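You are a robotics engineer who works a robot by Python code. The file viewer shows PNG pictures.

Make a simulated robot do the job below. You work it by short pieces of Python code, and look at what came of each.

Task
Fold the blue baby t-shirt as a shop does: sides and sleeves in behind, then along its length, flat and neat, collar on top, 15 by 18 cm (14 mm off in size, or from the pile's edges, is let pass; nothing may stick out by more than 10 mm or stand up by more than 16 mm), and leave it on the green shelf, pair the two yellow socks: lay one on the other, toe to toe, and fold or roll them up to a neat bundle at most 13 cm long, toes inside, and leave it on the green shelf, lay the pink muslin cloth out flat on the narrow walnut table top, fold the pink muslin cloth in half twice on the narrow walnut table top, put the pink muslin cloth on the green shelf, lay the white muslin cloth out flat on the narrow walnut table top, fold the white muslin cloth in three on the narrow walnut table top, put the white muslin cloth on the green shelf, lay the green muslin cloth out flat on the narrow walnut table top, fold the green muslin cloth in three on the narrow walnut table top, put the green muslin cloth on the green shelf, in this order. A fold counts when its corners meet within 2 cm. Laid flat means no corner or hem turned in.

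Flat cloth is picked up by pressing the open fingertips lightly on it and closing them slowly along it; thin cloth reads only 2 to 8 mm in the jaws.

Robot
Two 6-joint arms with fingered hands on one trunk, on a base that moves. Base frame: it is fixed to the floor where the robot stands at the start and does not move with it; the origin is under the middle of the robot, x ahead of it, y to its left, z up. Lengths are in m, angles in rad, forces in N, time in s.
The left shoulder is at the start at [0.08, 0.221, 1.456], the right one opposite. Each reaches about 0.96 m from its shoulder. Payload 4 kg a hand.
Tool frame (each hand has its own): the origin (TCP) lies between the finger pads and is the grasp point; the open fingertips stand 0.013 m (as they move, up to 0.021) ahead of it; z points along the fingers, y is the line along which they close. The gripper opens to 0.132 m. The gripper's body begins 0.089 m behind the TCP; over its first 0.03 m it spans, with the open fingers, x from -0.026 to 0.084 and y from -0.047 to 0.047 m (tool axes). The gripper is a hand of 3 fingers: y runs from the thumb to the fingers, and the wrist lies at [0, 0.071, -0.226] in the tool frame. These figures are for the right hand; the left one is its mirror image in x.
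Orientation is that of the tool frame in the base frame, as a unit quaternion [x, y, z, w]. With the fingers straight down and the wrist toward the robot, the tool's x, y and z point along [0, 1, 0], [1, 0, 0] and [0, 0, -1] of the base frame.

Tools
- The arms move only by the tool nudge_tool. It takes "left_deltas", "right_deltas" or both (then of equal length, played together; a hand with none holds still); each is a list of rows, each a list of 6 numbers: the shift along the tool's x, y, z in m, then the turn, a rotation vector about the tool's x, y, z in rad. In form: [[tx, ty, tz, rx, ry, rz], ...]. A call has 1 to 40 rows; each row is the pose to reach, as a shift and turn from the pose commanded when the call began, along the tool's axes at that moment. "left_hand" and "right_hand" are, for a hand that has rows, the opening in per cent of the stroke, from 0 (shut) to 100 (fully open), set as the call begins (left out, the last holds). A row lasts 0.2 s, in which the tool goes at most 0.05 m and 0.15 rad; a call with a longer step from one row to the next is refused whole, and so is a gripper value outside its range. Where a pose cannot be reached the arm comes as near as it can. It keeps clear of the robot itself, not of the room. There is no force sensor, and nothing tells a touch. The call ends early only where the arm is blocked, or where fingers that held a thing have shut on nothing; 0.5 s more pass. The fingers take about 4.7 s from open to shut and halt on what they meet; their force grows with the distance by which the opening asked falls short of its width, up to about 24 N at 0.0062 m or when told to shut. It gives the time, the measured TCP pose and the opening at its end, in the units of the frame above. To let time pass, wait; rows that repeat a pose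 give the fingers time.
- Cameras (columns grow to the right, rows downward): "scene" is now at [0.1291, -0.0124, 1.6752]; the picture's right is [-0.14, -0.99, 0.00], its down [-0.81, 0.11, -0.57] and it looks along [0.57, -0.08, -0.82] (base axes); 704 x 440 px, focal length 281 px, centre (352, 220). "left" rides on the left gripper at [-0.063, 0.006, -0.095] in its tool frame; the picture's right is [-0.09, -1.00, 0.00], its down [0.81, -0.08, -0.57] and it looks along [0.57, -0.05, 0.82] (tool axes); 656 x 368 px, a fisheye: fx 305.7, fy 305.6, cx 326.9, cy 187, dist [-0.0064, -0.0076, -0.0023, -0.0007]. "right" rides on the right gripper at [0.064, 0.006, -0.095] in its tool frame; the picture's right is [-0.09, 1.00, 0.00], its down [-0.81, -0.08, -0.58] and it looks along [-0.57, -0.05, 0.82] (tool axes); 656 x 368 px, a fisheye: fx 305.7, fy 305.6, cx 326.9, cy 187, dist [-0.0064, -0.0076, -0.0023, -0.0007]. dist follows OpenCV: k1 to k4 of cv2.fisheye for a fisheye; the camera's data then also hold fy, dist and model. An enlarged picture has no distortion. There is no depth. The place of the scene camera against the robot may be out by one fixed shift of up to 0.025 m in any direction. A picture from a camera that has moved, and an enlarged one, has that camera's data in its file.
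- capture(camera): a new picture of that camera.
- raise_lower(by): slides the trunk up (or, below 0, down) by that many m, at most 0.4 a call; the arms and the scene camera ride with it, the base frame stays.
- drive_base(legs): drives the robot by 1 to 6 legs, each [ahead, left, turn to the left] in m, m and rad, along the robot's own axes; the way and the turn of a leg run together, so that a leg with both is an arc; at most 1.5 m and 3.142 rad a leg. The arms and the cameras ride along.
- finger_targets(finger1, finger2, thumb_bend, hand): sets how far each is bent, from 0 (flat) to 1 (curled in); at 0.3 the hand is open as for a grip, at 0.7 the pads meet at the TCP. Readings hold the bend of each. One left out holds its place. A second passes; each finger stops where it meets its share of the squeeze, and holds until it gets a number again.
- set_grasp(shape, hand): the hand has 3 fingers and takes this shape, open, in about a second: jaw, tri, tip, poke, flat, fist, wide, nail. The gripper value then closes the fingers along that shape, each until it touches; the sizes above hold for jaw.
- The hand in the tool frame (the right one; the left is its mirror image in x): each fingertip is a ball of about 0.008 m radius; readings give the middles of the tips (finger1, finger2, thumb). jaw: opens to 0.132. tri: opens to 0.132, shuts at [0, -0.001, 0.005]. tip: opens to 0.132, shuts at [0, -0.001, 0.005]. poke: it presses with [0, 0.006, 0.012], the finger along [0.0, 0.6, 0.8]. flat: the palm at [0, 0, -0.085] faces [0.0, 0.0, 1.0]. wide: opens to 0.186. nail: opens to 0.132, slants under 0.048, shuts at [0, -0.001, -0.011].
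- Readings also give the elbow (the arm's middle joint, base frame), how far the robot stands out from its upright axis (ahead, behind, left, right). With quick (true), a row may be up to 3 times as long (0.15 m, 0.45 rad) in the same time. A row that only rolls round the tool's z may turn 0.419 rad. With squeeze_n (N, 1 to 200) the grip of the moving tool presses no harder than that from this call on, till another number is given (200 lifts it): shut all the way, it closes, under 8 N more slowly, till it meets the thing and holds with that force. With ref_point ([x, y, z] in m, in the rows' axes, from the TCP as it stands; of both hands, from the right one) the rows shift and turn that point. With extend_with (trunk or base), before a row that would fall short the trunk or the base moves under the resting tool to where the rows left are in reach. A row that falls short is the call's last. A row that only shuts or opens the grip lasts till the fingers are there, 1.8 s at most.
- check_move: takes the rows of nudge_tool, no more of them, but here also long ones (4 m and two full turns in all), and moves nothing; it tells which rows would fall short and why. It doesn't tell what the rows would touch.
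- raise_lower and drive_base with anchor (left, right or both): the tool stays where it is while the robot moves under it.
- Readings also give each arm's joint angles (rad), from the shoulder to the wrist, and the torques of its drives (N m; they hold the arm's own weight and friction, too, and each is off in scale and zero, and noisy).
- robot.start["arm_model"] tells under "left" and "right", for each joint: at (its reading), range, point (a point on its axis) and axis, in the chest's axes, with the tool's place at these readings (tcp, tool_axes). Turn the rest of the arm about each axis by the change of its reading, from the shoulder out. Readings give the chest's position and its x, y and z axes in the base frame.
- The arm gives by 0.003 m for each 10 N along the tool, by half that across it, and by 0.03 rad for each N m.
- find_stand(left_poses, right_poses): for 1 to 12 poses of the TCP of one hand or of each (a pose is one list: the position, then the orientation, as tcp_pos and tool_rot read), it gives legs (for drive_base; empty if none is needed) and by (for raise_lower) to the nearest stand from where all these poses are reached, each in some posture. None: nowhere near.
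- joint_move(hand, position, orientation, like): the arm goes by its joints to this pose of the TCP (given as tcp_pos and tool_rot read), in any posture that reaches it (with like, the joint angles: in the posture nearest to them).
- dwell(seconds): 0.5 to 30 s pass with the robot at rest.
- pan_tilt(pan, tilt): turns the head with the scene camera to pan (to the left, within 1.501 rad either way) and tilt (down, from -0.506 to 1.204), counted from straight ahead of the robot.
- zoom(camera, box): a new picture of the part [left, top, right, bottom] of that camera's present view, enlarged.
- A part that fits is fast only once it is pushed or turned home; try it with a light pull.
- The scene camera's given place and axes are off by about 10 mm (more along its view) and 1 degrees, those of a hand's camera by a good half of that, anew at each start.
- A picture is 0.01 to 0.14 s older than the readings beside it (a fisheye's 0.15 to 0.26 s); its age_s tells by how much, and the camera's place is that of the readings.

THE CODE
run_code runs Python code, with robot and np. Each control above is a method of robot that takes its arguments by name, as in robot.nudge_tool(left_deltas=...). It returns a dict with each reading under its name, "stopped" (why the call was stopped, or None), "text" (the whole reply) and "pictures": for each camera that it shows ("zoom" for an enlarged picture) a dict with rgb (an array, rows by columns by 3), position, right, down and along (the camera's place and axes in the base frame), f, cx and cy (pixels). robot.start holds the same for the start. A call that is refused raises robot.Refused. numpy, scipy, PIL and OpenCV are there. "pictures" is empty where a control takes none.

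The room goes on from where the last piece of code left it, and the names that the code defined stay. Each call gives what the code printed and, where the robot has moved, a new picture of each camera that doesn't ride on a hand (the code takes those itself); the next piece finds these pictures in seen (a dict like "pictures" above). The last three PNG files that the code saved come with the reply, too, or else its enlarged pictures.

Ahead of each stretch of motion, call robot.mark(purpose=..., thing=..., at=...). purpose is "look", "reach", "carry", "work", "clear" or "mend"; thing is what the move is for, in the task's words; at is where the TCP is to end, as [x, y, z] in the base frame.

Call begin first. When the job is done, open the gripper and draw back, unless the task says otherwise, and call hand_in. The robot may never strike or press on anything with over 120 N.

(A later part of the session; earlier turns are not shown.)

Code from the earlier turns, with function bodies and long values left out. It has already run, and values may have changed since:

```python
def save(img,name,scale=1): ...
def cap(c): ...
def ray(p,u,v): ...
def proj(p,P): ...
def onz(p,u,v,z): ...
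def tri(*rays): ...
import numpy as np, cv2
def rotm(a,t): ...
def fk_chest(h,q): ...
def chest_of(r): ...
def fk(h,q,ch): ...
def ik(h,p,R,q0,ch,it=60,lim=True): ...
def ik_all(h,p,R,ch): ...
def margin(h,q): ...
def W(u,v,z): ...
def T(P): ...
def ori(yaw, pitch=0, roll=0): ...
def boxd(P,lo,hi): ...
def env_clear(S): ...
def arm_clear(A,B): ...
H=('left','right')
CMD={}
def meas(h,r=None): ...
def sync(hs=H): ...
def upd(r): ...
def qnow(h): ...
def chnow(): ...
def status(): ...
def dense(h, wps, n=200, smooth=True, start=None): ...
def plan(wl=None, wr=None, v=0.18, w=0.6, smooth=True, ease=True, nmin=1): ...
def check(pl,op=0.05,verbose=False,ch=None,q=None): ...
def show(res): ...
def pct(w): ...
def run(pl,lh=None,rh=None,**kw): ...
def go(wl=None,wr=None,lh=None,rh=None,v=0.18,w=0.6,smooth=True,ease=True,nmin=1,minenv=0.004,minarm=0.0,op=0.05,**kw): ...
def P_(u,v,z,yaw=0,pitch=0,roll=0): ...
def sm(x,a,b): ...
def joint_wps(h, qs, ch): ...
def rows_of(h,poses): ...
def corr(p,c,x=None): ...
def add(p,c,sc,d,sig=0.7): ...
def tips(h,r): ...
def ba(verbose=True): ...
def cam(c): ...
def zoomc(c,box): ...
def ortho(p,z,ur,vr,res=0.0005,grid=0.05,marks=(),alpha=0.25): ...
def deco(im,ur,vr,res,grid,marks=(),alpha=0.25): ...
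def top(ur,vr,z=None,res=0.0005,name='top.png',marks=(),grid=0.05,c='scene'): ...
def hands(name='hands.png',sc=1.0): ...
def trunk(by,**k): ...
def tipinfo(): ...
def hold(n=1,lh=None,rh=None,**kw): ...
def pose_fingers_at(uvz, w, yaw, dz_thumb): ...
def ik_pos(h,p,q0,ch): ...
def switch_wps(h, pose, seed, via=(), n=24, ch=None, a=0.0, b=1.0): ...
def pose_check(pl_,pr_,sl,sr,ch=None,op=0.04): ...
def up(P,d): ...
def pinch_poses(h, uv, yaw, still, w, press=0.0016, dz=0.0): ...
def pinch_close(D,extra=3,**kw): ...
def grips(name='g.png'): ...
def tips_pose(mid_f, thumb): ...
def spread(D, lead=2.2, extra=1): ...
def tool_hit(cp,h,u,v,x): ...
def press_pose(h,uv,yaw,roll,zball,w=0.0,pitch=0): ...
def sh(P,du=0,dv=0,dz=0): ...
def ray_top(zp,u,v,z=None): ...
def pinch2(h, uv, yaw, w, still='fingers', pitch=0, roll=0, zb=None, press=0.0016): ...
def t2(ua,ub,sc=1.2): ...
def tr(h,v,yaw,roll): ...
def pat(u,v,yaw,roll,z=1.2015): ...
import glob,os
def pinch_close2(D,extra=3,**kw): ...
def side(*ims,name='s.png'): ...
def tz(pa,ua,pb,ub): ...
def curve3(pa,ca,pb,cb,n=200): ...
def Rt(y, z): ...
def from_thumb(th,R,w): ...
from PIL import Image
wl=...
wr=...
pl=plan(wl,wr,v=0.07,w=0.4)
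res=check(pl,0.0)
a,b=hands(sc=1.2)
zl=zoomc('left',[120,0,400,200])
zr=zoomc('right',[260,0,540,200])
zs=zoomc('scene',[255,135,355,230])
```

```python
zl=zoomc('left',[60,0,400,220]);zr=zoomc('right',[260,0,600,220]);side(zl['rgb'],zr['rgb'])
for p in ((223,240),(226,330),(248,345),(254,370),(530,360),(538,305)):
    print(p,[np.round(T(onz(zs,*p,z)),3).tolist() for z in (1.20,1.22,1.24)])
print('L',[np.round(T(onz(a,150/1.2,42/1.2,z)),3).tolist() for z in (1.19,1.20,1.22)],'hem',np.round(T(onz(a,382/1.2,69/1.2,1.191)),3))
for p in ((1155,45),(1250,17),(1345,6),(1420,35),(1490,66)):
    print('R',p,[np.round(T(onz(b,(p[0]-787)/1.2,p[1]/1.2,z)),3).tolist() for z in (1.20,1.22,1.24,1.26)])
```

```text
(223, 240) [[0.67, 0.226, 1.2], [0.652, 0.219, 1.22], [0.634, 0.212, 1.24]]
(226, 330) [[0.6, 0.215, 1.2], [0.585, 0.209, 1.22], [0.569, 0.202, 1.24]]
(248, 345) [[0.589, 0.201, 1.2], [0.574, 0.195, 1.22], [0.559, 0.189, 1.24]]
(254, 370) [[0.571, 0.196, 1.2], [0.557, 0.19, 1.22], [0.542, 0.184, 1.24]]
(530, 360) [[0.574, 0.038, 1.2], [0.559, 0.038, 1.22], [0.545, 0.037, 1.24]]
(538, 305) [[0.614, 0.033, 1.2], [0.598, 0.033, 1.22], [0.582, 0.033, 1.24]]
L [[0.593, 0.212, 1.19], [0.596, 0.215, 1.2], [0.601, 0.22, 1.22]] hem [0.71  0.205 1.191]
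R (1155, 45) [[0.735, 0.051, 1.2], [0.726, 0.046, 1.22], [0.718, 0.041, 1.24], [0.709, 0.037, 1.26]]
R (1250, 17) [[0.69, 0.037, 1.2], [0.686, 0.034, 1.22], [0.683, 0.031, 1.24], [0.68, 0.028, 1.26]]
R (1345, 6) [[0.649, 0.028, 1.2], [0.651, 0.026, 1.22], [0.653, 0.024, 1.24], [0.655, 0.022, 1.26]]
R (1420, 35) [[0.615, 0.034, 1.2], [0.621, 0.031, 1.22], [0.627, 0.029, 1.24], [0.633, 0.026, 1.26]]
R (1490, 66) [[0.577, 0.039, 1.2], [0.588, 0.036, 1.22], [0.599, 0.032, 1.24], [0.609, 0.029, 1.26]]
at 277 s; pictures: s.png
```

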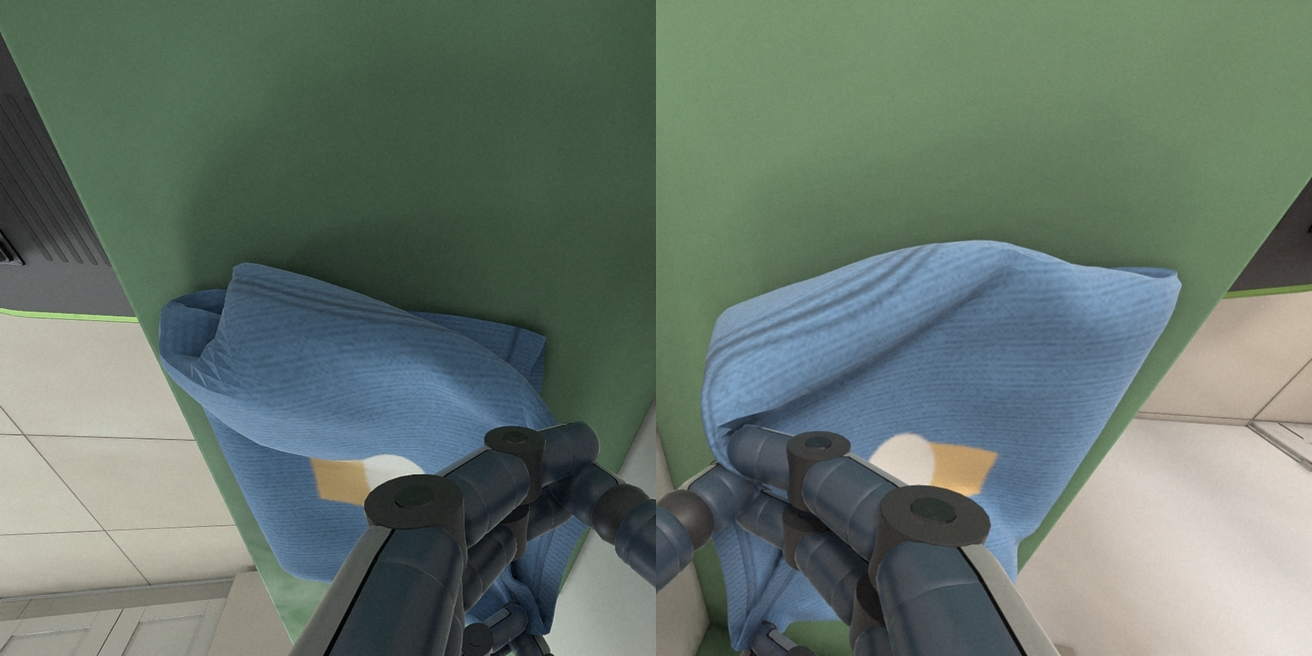

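```python
def old(n):
    f=glob.glob('pics/%03d_*.png'%n)[0];return np.array(Image.open(f).convert('RGB'))
def sheet(ns,name,cols=3,size=(600,375)):
    ims=[]
    for n in ns:
        im=old(n);s=min(size[0]/im.shape[1],size[1]/im.shape[0]);im=cv2.resize(im,None,fx=s,fy=s,interpolation=cv2.INTER_AREA)
        im=np.pad(im,((0,size[1]-im.shape[0]),(0,size[0]-im.shape[1]),(0,0))).copy();cv2.putText(im,str(n),(5,20),cv2.FONT_HERSHEY_SIMPLEX,0.7,(255,255,0),2);ims.append(im)
    while len(ims)%cols:ims.append(np.zeros_like(ims[0]))
    save(np.vstack([np.hstack(ims[i:i+cols]) for i in range(0,len(ims),cols)]),name)
print([os.path.basename(f)[:-4] for f in sorted(glob.glob('pics/*.png')) if 100<=int(os.path.basename(f)[:3])<=365])
sheet([213,254,287,310,314,315,318,319,329,330,332,342],'old.png')
```

```text
['100_right', '101_zoom', '102_zoom', '103_scene', '105_left', '106_right', '107_zoom', '108_zoom', '109_scene', '112_left', '113_right', '114_zoom', '115_zoom', '116_scene', '118_left', '119_right', '120_scene', '121_zoom', '122_scene', '124_left', '125_right', '126_scene', '127_zoom', '128_scene', '129_zoom', '130_zoom', '133_left', '134_right', '135_scene', '136_zoom', '137_scene', '140_zoom', '141_scene', '143_zoom', '144_scene', '145_zoom', '146_scene', '147_left', '150_left', '151_right', '152_scene', '154_left', '155_right', '156_scene', '157_zoom', '158_scene', '162_left', '163_right', '164_scene', '165_scene', '166_zoom', '167_zoom', '168_zoom', '172_left', '173_right', '174_zoom', '175_zoom', '176_scene', '178_left', '179_right', '180_scene', '181_zoom', '182_scene', '184_left', '185_right', '186_scene', '187_zoom', '188_zoom', '189_scene', '190_zoom', '191_zoom', '193_zoom', '194_zoom', '196_zoom', '197_zoom', '198_scene', '200_zoom', '201_scene', '202_zoom',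 '203_scene', '205_zoom', '206_scene', '207_zoom', '208_scene', '211_zoom', '212_scene', '213_zoom', '214_scene', '216_scene', '218_left', '219_right', '220_scene', '223_left', '224_right', '225_zoom', '226_zoom', '227_scene', '229_left', '230_right', '231_zoom', '232_zoom', '233_scene', '234_zoom', '235_zoom', '236_zoom', '238_left', '239_right', '240_scene', '241_zoom', '242_scene', '243_zoom', '244_zoom', '245_zoom', '247_left', '248_right', '249_scene', '250_zoom', '251_scene', '252_zoom', '253_zoom', '254_zoom', '255_zoom', '257_left', '258_right', '259_scene', '261_left', '262_right', '263_scene', '264_zoom', '265_zoom', '266_zoom', '267_scene', '269_zoom', '270_zoom', '271_zoom', '272_scene', '274_zoom', '275_zoom', '276_zoom', '277_scene', '279_zoom', '280_zoom', '281_zoom', '282_scene', '284_zoom', '285_zoom', '286_scene', '287_zoom', '288_scene', '290_left', '291_right', '292_scene', '293_zoom', '294_scene', '295_zoom', '296_zoom', '299_left', '300_right', '301_scene', '303_scene', '304_scene', '307_left', '308_right', '309_scene', '310_zoom', '311_scene', '314_left', '315_right', '316_scene', '318_left', '319_right', '320_zoom', '321_zoom', '322_scene', '325_left', '326_right', '327_scene', '329_left', '330_right', '331_scene', '332_zoom', '333_scene', '335_left', '336_right', '337_scene', '338_zoom', '339_scene', '340_zoom', '341_zoom', '342_zoom', '344_left', '345_right', '346_scene', '350_left', '351_right', '352_scene', '353_zoom', '354_scene', '358_left', '359_right', '360_scene', '361_zoom', '362_scene', '364_zoom', '365_zoom']
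at 277 s; pictures: old.png
```

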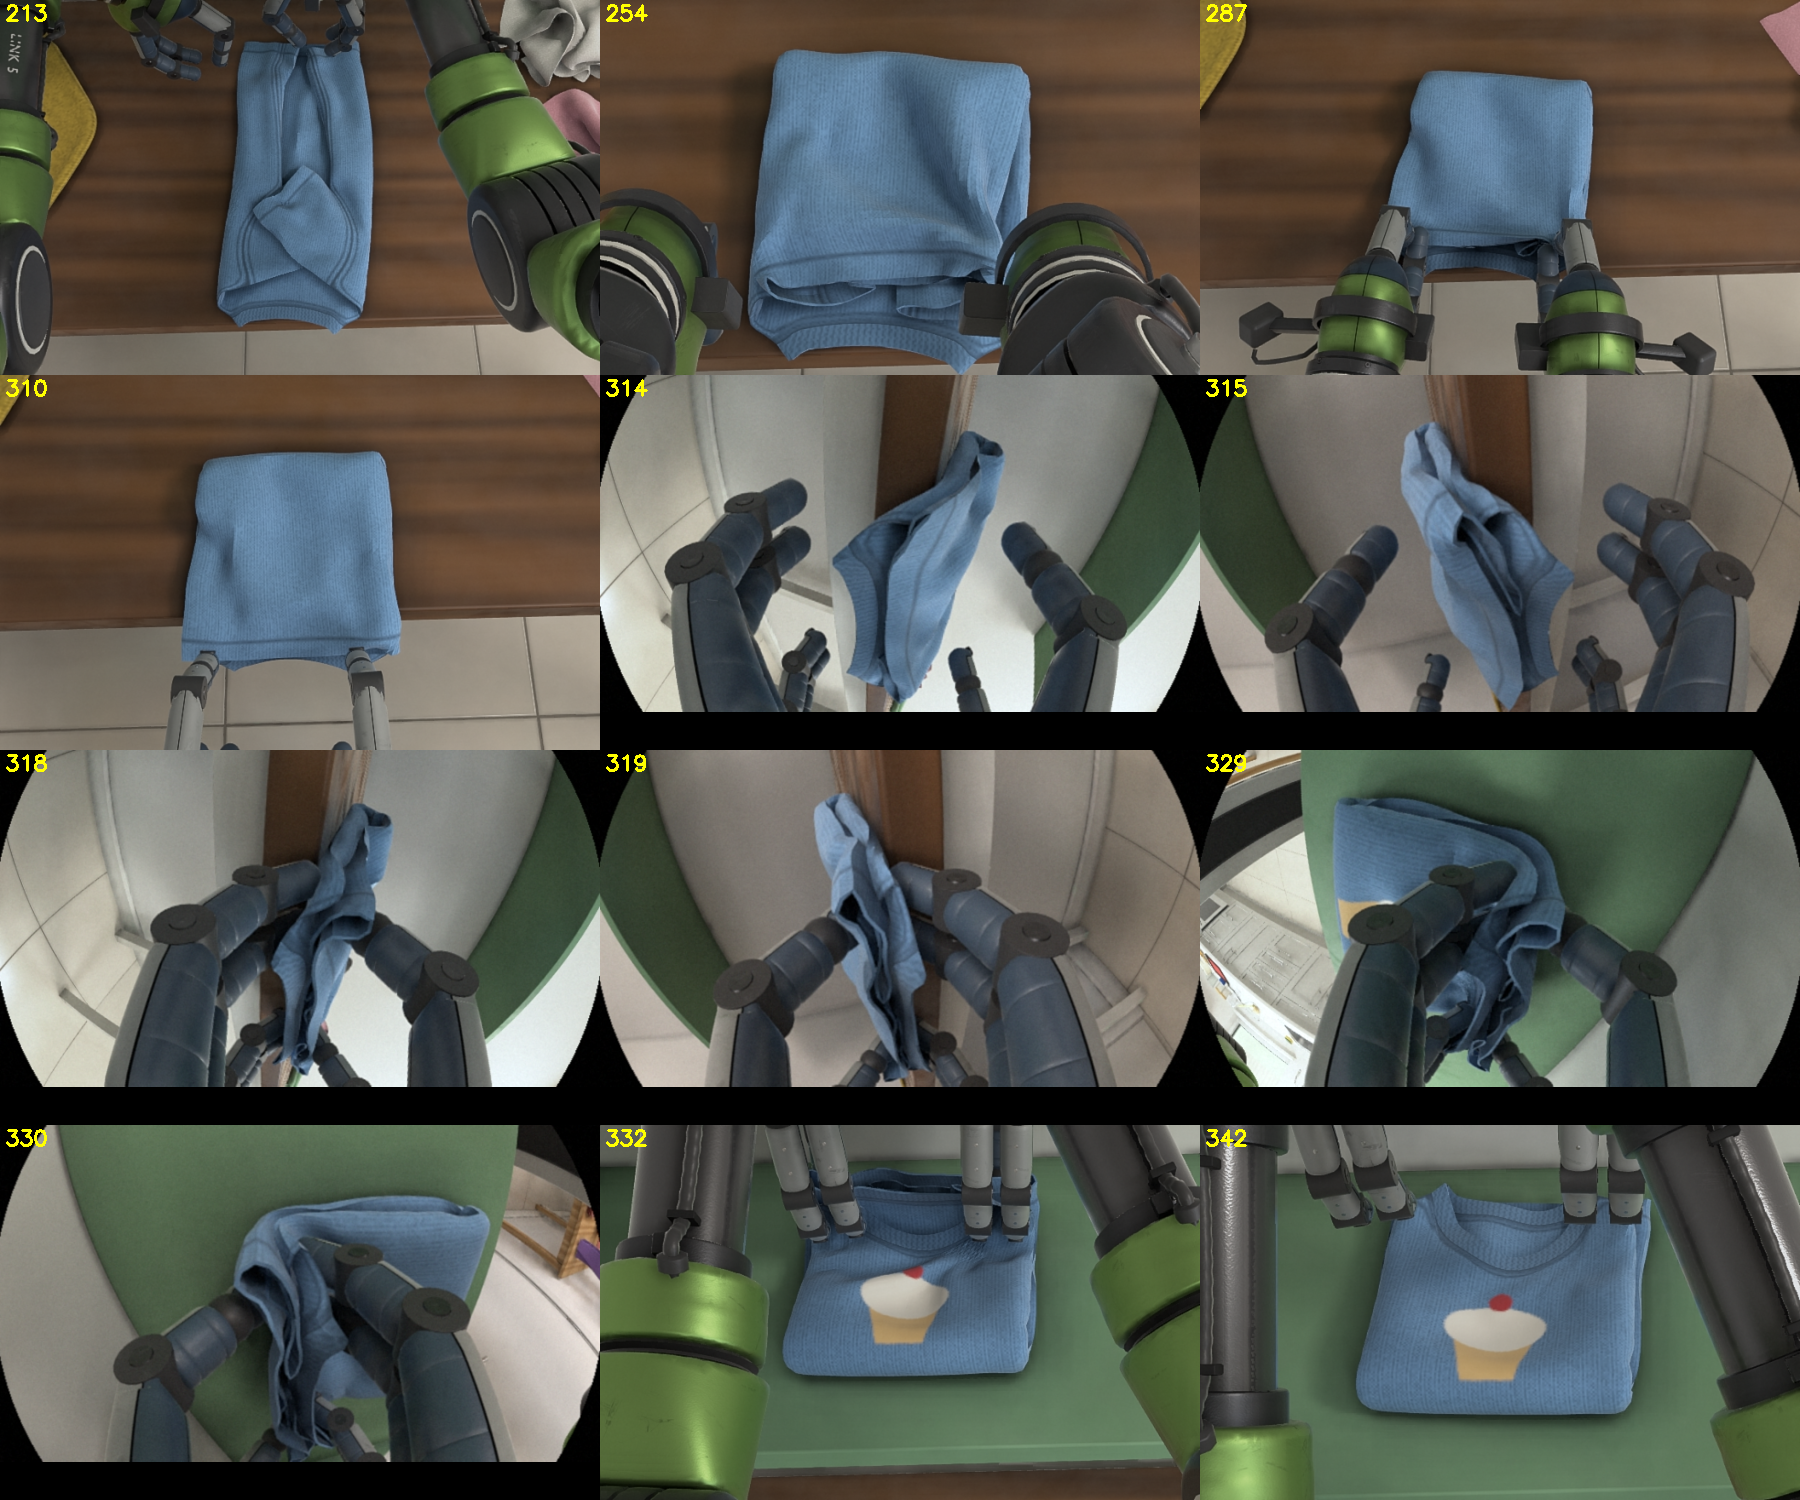

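```python
fs=[int(os.path.basename(f)[:3]) for f in sorted(glob.glob('pics/*_zoom.png'))]
sel=[n for n in fs if n<=213 and old(n).shape[1]==704]
print(sel)
sheet(sel[-30:],'old.png',cols=5,size=(380,238))
```

```text
[2, 3, 4, 8, 9, 10, 42, 55, 61, 66, 72, 78, 85, 89, 90, 95, 121, 127, 130, 136, 145, 157, 166, 181, 187, 191, 202, 207, 213]
at 277 s; pictures: old.png
```

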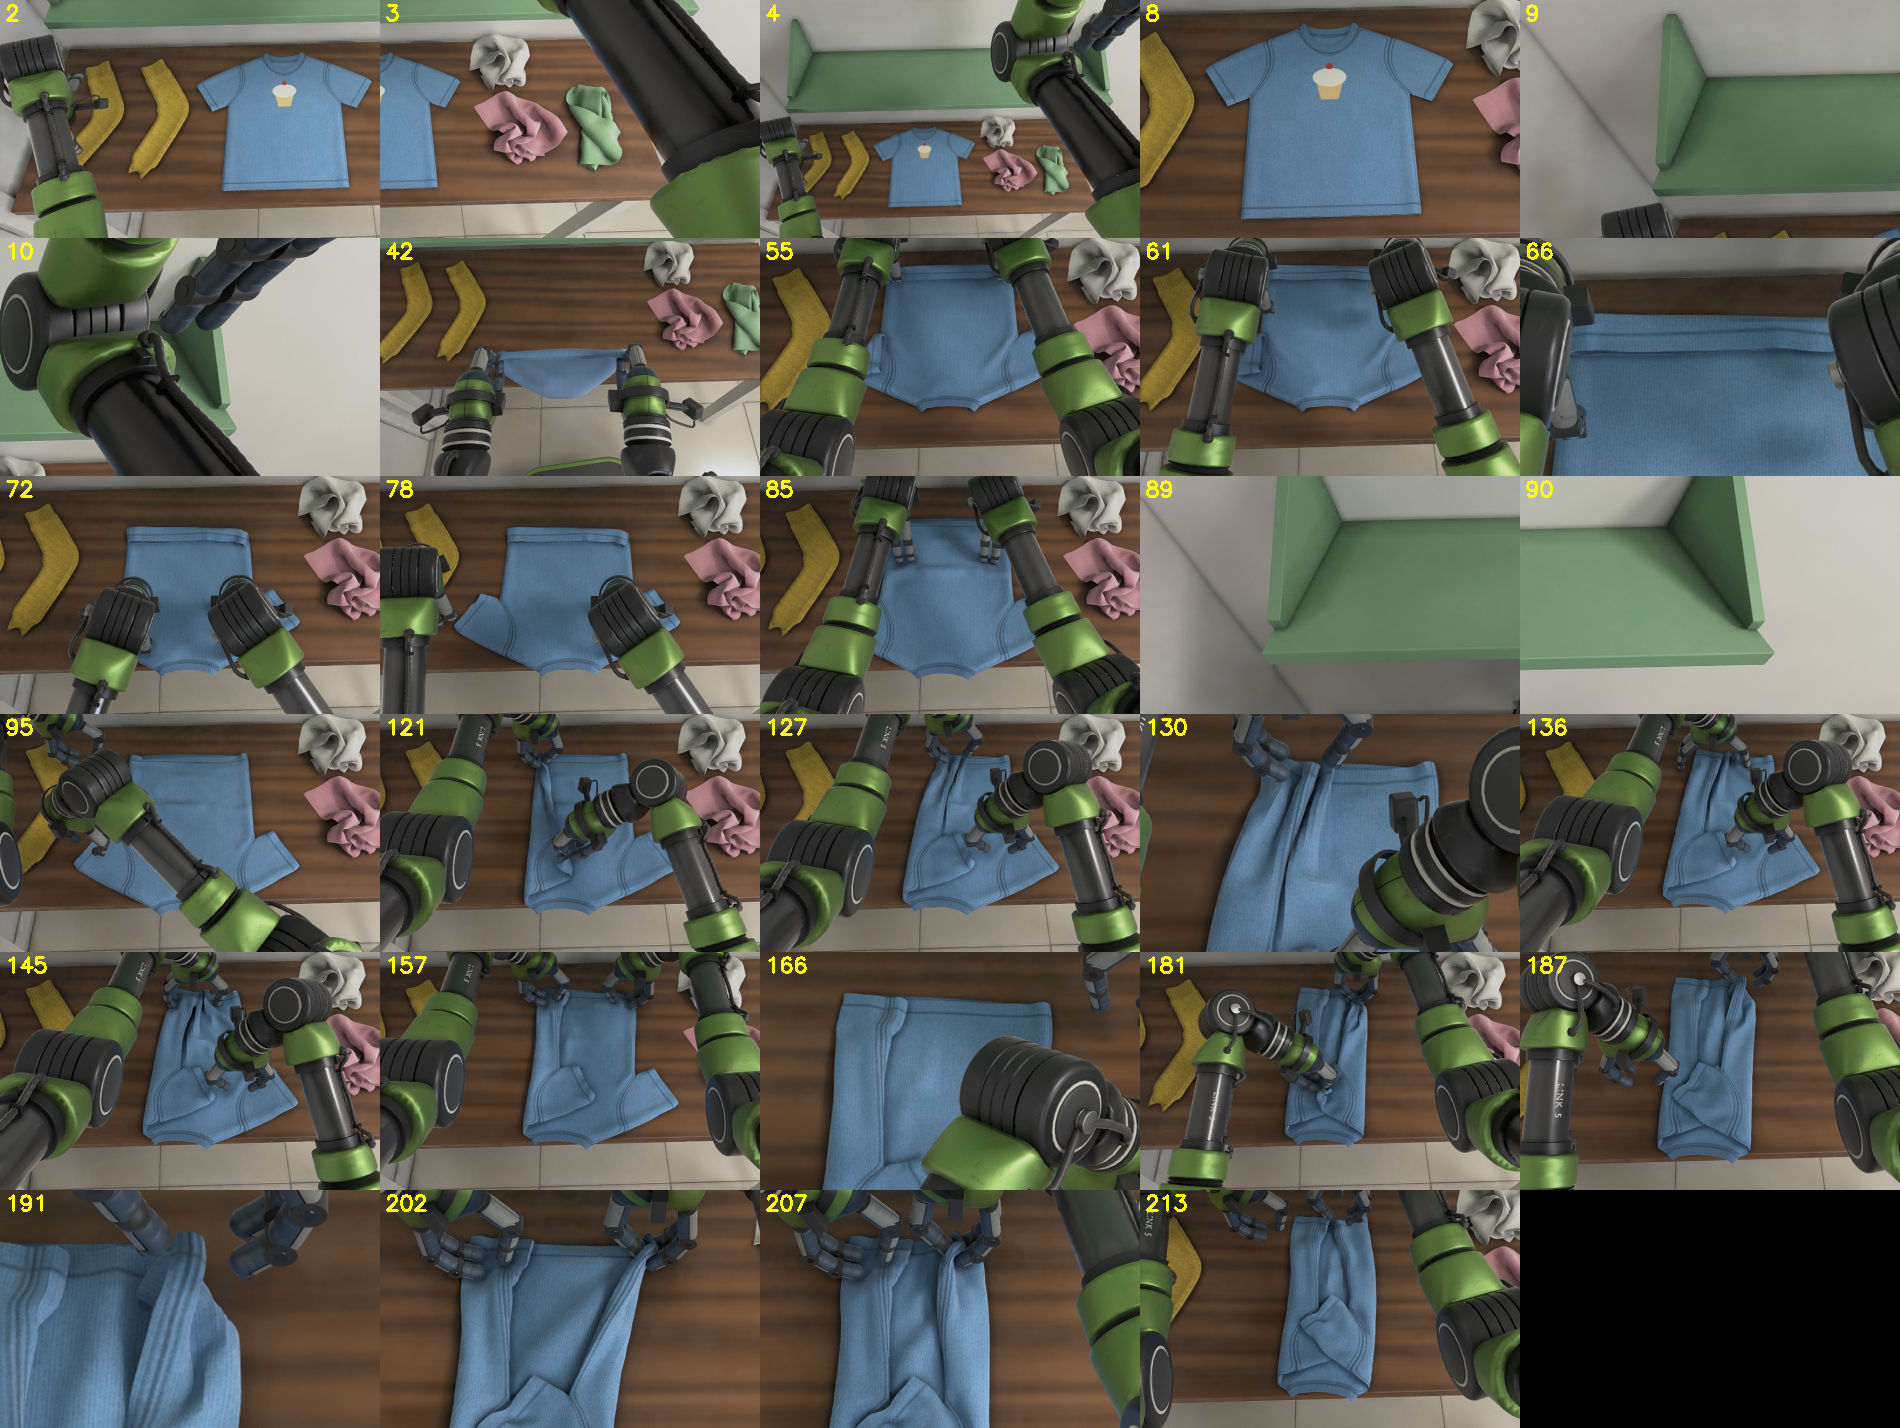

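```python
wl=[P_(0.725,0.187,1.268,9,20,-6),P_(0.741,0.184,1.252,9,20,-6)]
wr=[P_(0.727,0.075,1.268,1,19,6),P_(0.741,0.072,1.252,1,19,6)]
robot.mark(purpose='mend',thing='blue baby t-shirt',at=W(0.645,0.184,1.245).tolist())
pl1=plan(wl,wr,v=0.08,w=0.4)
sv=dict(CMD);CMD['left']=wl[-1];CMD['right']=wr[-1]
pl2=plan([P_(0.70,0.184,1.285,9,14,-5),P_(0.655,0.184,1.285,9,8,-4),P_(0.645,0.184,1.250,9,4,-4)],[P_(0.70,0.072,1.285,1,14,5),P_(0.655,0.072,1.285,0,8,4),P_(0.645,0.072,1.250,0,4,4)],v=0.09,w=0.4)
CMD.update(sv)
pl={h:pl1[h]+pl2[h] for h in H};res=check(pl,0.0);show(res)
assert res['ik']<0.002 and res['arm'][0]>0 and res['env'][0]>0.003
r=run(pl)
status();a,b=hands(sc=1.2)
zs=zoomc('scene',[255,135,365,240]);save(zs['rgb'],'zs.png')
```

```text
{'ik': 0, 'mar': (0.08, 'left', 12, [-0.19, 0.56, 1.8, -0.1, -1.54, -2.92]), 'env': (0.021, 'thumb', 'wall', 'right', 5), 'arm': (0.025, 'wrist', 'wrist', 12), 'jump': 0.08, 'N': 16} {'left': [-0.19, 0.53, 1.76, -0.1, -1.53, -2.92], 'right': [-0.42, 0.57, 1.67, -0.31, -1.53, -2.69]}
left uvz [0.6438 0.1834 1.2509] err mm [-1.2 -0.6  0.9] rot err 0.006 w 0.0 q [-0.19  0.52  1.78 -0.1  -1.54 -2.92]
right uvz [0.6444 0.0721 1.2504] err mm [-0.6  0.1  0.4] rot err 0.004 w 0.0 q [-0.42  0.57  1.69 -0.31 -1.54 -2.69]
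clock 280.4 chest z 1.58 stopped None
at 280 s; pictures: scene, hands.png, zs.png
```

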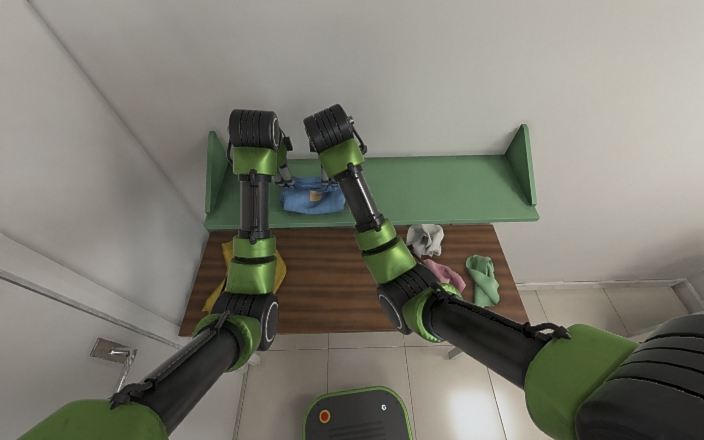

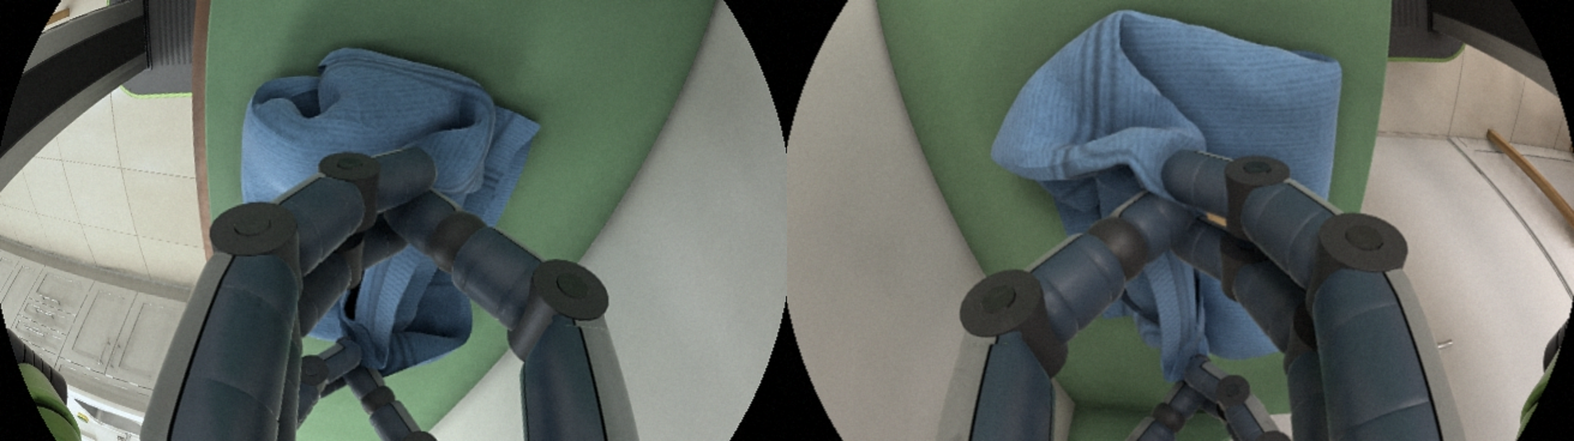

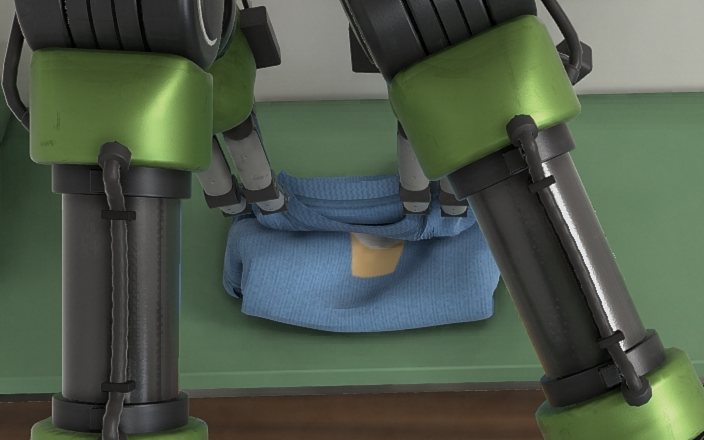

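```python
wl=[P_(0.615,0.184,1.315,9,10,-4),P_(0.555,0.184,1.335,9,10,-4),P_(0.505,0.184,1.290,9,8,-4),P_(0.492,0.184,1.235,10,8,-4)]
wr=[P_(0.615,0.072,1.315,0,10,4),P_(0.555,0.072,1.335,0,10,4),P_(0.505,0.072,1.290,0,8,4),P_(0.492,0.072,1.235,0,8,4)]
pl=plan(wl,wr,v=0.10,w=0.4);res=check(pl,0.0);show(res)
assert res['ik']<0.002 and res['arm'][0]>0 and res['env'][0]>0.003
robot.mark(purpose='mend',thing='blue baby t-shirt',at=wl[-1][0].tolist())
r=run(pl)
status();a,b=hands(sc=1.2)
zs=zoomc('scene',[255,135,365,260]);save(zs['rgb'],'zs.png')
```

```text
{'ik': 0, 'mar': (0.06, 'left', 7, [-0.21, 0.45, 2.21, -0.13, -1.8, -2.94]), 'env': (0.071, 'fing', 'shelf', 'left', 0), 'arm': (0.024, 'wrist', 'wrist', 12), 'jump': 0.07, 'N': 15} {'left': [-0.23, 0.13, 2.3, -0.15, -1.62, -2.89], 'right': [-0.64, 0.25, 2.14, -0.49, -1.66, -2.6]}
left uvz [0.4905 0.1831 1.236 ] err mm [-1.5 -0.9  1. ] rot err 0.005 w 0.0 q [-0.24  0.13  2.31 -0.15 -1.63 -2.89]
right uvz [0.4907 0.0718 1.2346] err mm [-1.3 -0.2 -0.4] rot err 0.005 w 0.0 q [-0.64  0.24  2.15 -0.49 -1.66 -2.6 ]
clock 284.1 chest z 1.58 stopped None
at 284 s; pictures: scene, hands.png, zs.png
```

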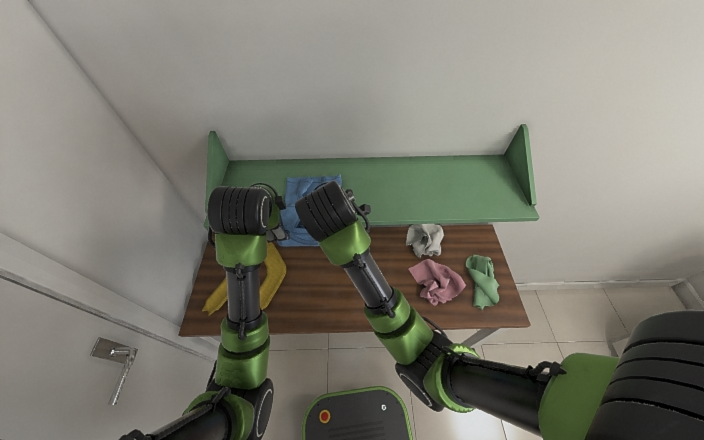

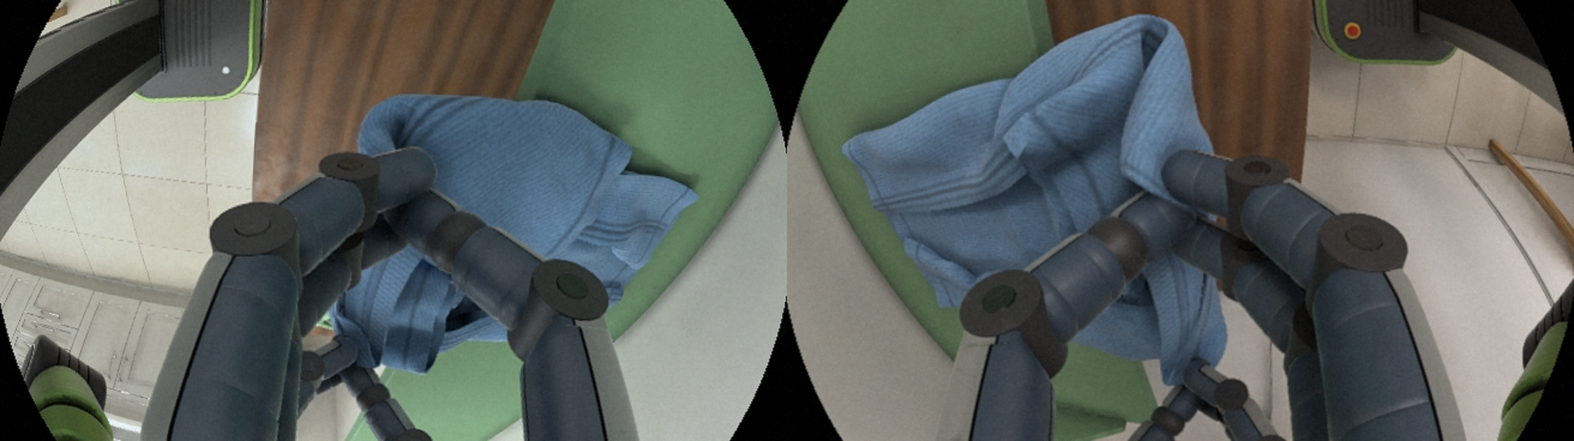

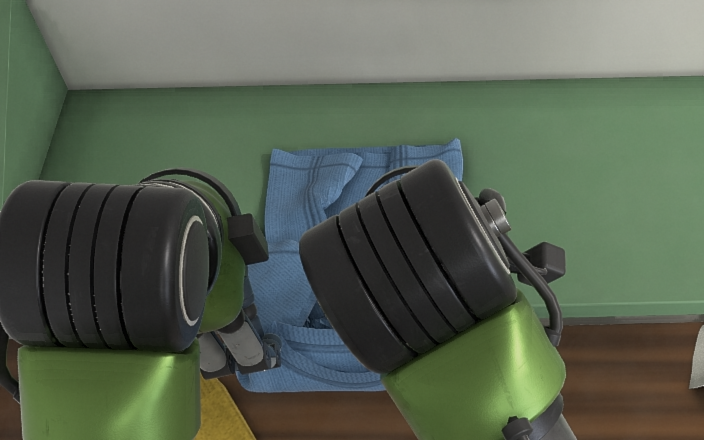

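```python
im=ortho(zs,1.192,(0.55,0.79),(0.0,0.26),0.0004,grid=0.02);save(im,'top.png')
print('hemL',T(onz(zs,271,150,1.191)),T(onz(a,697/1.2,197/1.2,1.191)),'hemR',T(onz(zs,461,139,1.195)),T(onz(b,(843-787)/1.2,150/1.2,1.195)))
print('cuff',T(onz(a,632/1.2,143/1.2,1.21)))
```

```text
hemL [0.7129 0.2046 1.191 ] [0.7112 0.2009 1.191 ] hemR [0.7173 0.0449 1.195 ] [0.7148 0.0485 1.195 ]
cuff [0.5916 0.2204 1.21  ]
at 284 s; pictures: top.png
```

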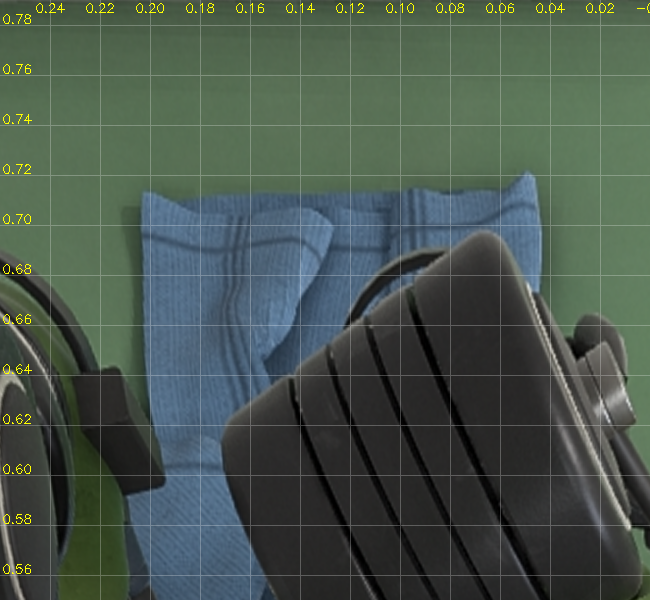

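```python
AL,BL=pinch2('left',(0.675,0.173),8,0.030,'fingers',pitch=-2,roll=-3,zb=1.1920)
print(T(AL[0]),T(BL[0]))
robot.mark(purpose='mend',thing='blue baby t-shirt',at=AL[0].tolist())
pl=plan([P_(0.50,0.186,1.275,10,6,-5),P_(0.60,0.184,1.285,9,2,-5),up(AL,0.03),up(AL,0.012)],None,v=0.16,w=0.5)
pl['left']=[CMD['left']]*2+pl['left']
res=check(pl,0.03);show(res)
assert res['ik']<0.002 and res['arm'][0]>0 and res['env'][0]>0.002
r=run(pl,0.030,None)
status();a,b=hands(sc=1.2)
```

```text
[0.6984 0.1765 1.196 ] [0.6811 0.1741 1.1967]
{'ik': 0, 'mar': (0.08, 'left', 6, [-0.19, 0.47, 2.0, -0.09, -1.74, -2.92]), 'env': (0.027, 'fing', 'shelf', 'left', 12), 'arm': (0.026, 'wrist', 'wrist', 0), 'jump': 0.16, 'N': 13} {'left': [-0.2, 0.67, 1.38, -0.1, -1.4, -2.92], 'right': [-0.64, 0.24, 2.15, -0.49, -1.66, -2.6]}
left uvz [0.6975 0.1763 1.2089] err mm [-0.9 -0.3  0.9] rot err 0.005 w 0.0294 q [-0.2   0.66  1.41 -0.1  -1.42 -2.92]
right uvz [0.4913 0.072  1.2349] err mm [-0.7  0.  -0.1] rot err 0.005 w 0.0 q [-0.65  0.24  2.15 -0.49 -1.66 -2.6 ]
clock 287.9 chest z 1.58 stopped None
at 288 s; pictures: scene, hands.png
```

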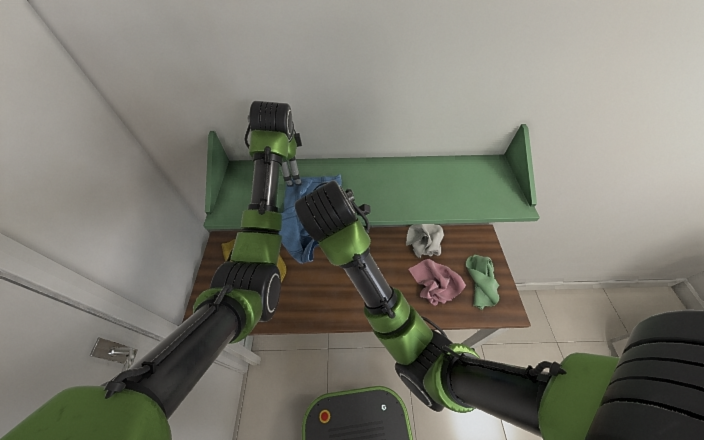

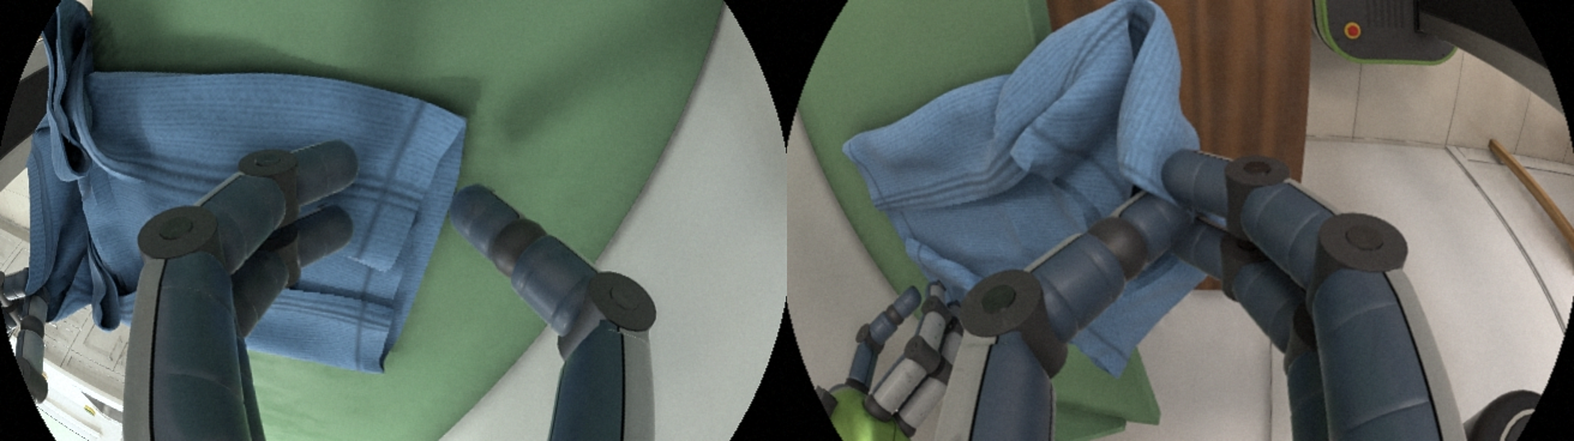

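```python
print('hem edge',[np.round(T(onz(a,x/1.2,y/1.2,1.188)),4) for x,y in ((466,120),(455,190),(400,320))])
AL,BL=pinch2('left',(0.676,0.173),8,0.030,'fingers',pitch=-2,roll=-1,zb=1.1920)
robot.mark(purpose='mend',thing='blue baby t-shirt',at=BL[0].tolist())
r=go([AL],None,v=0.04,op=0.03,minenv=0.002);status()
r=pinch_close({'left':(AL,BL)})
status();a,b=hands(sc=1.2)
```

```text
hem edge [array([0.7118, 0.203 , 1.188 ]), array([0.7166, 0.1759, 1.188 ]), array([0.7152, 0.0967, 1.188 ])]
left uvz [0.6986 0.1757 1.1968] err mm [-0.8 -0.7  0.7] rot err 0.002 w 0.0294 q [-0.21  0.66  1.38 -0.14 -1.39 -2.92]
right uvz [0.4912 0.0719 1.235 ] err mm [-0.8 -0.1 -0. ] rot err 0.005 w 0.0 q [-0.65  0.24  2.15 -0.49 -1.66 -2.6 ]
clock 290.0 chest z 1.58 stopped None
left uvz [0.6813 0.174  1.1977] err mm [-0.8  0.   0.9] rot err 0.002 w 0.0 q [-0.22  0.61  1.47 -0.14 -1.43 -2.92]
right uvz [0.4912 0.0719 1.235 ] err mm [-0.8 -0.1 -0. ] rot err 0.005 w 0.0 q [-0.65  0.24  2.15 -0.49 -1.66 -2.6 ]
clock 292.1 chest z 1.58 stopped None
at 292 s; pictures: scene, hands.png
```

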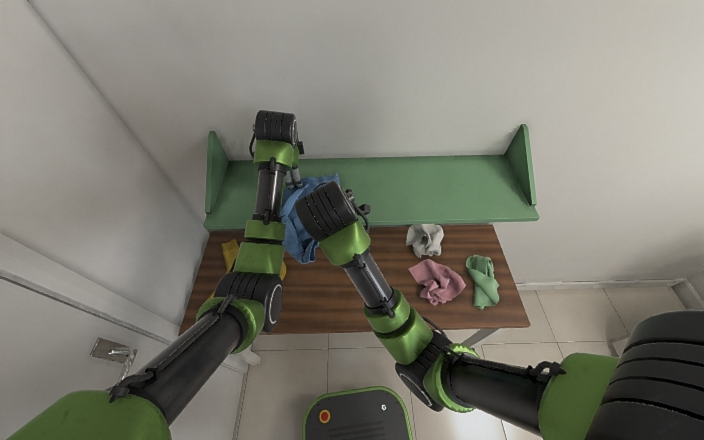

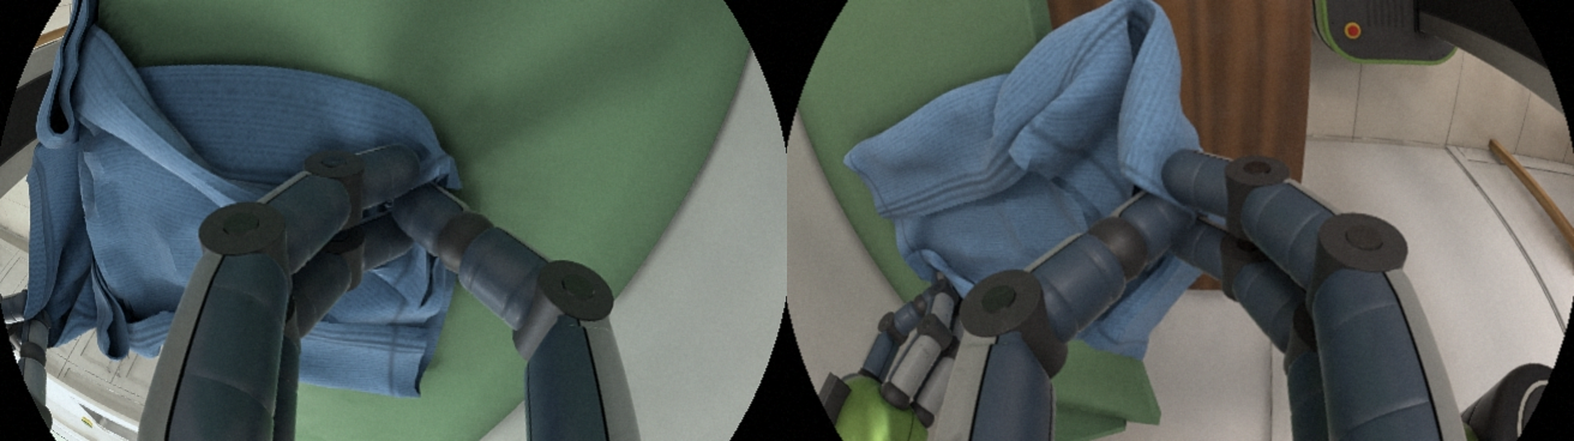

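```python
zl=zoomc('left',[270,90,420,280]);zr=zoomc('right',[40,170,190,300]);zs=zoomc('scene',[275,160,335,205]);side(zl['rgb'],zr['rgb']);save(zs['rgb'],'zs.png')
```

```text
at 295 s; pictures: s.png, zs.png
```

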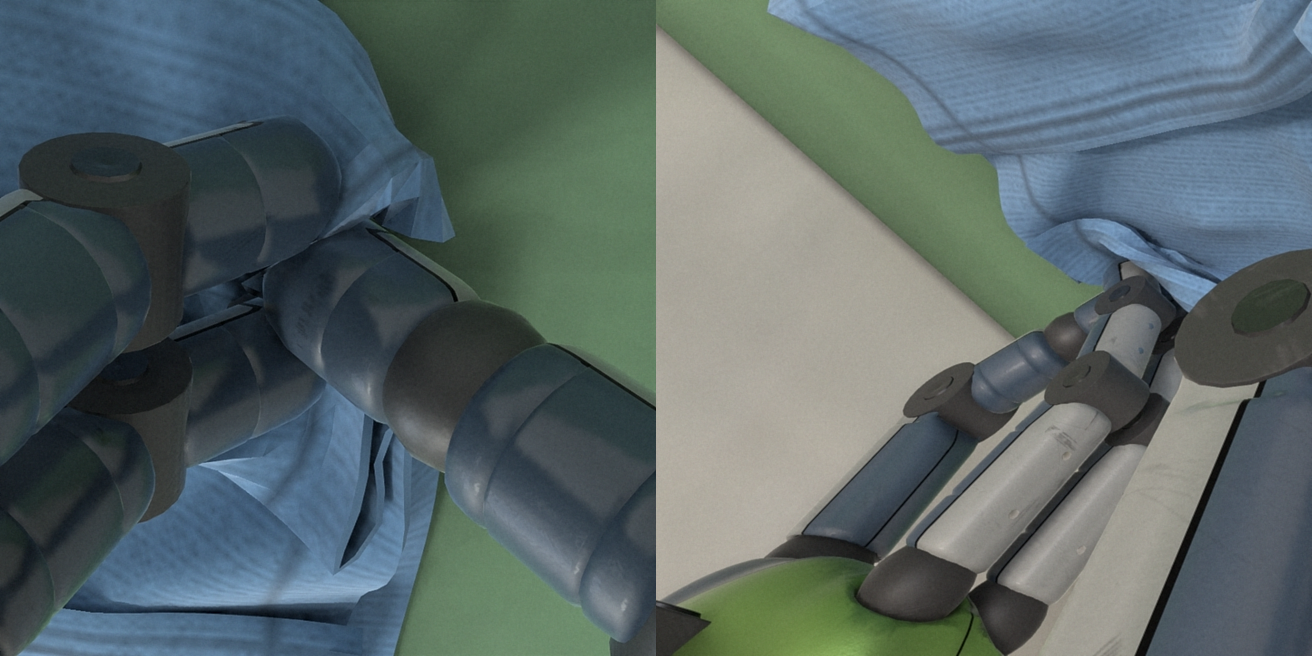

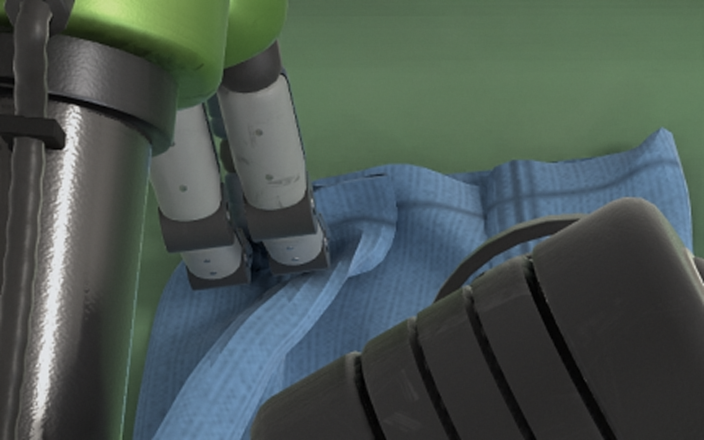

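```python
AR,BR=pinch2('right',(0.676,0.074),1,0.030,'fingers',pitch=-2,roll=2,zb=1.1905)
robot.mark(purpose='mend',thing='blue baby t-shirt',at=AR[0].tolist())
pl=plan(None,[P_(0.505,0.066,1.275,-1,6,6),P_(0.60,0.066,1.285,0,2,7),up(AR,0.035),up(AR,0.016)],v=0.16,w=0.5)
pl['right']=[CMD['right']]*2+pl['right']
res=check(pl,0.03);show(res)
assert res['ik']<0.002 and res['arm'][0]>-0.002 and res['env'][0]>0.002
r=run(pl,None,0.030)
status();a,b=hands(sc=1.2)
zs=zoomc('scene',[255,135,365,260]);save(zs['rgb'],'zs.png')
```

```text
{'ik': 0, 'mar': (0.24, 'right', 4, [-0.56, 0.37, 2.12, -0.4, -1.77, -2.66]), 'env': (0.03, 'fing', 'shelf', 'right', 12), 'arm': (-0.003, 'wrist', 'wrist', 12), 'jump': 0.17, 'N': 13} {'left': [-0.22, 0.61, 1.47, -0.14, -1.43, -2.92], 'right': [-0.37, 0.72, 1.3, -0.26, -1.41, -2.71]}
Traceback (most recent call last):
  File "code143", line 6, in <module>
    assert res['ik']<0.002 and res['arm'][0]>-0.002 and res['env'][0]>0.002
           ^^^^^^^^^^^^^^^^^^^^^^^^^^^^^^^^^^^^^^^^^^^^^^^^^^^^^^^^^^^^^^^^
AssertionError
at 295 s; pictures: none, as the robot has not moved
```

```python
AR,BR=pinch2('right',(0.676,0.074),1,0.030,'fingers',pitch=-2,roll=4,zb=1.1910)
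robot.mark(purpose='mend',thing='blue baby t-shirt',at=AR[0].tolist())
pl=plan(None,[P_(0.505,0.066,1.275,-1,6,6),P_(0.60,0.066,1.285,0,2,7),up(AR,0.035),up(AR,0.016)],v=0.16,w=0.5)
pl['right']=[CMD['right']]*2+pl['right']
res=check(pl,0.03);show(res)
assert res['ik']<0.002 and res['arm'][0]>0 and res['env'][0]>0.002
r=run(pl,None,0.030)
status();a,b=hands(sc=1.2)
zs=zoomc('scene',[255,135,365,260]);save(zs['rgb'],'zs.png')
```

```text
{'ik': 0, 'mar': (0.24, 'right', 4, [-0.56, 0.37, 2.12, -0.4, -1.77, -2.66]), 'env': (0.03, 'fing', 'shelf', 'right', 12), 'arm': (0.005, 'wrist', 'wrist', 12), 'jump': 0.16, 'N': 13} {'left': [-0.22, 0.61, 1.47, -0.14, -1.43, -2.92], 'right': [-0.36, 0.71, 1.32, -0.22, -1.4, -2.7]}
left uvz [0.6813 0.174  1.1976] err mm [-0.8  0.   0.8] rot err 0.002 w 0.0 q [-0.22  0.61  1.47 -0.14 -1.43 -2.92]
right uvz [0.6989 0.0743 1.212 ] err mm [-0.8  0.2  0.8] rot err 0.006 w 0.0286 q [-0.36  0.7   1.36 -0.23 -1.42 -2.7 ]
clock 299.0 chest z 1.58 stopped None
at 300 s; pictures: scene, hands.png, zs.png
```

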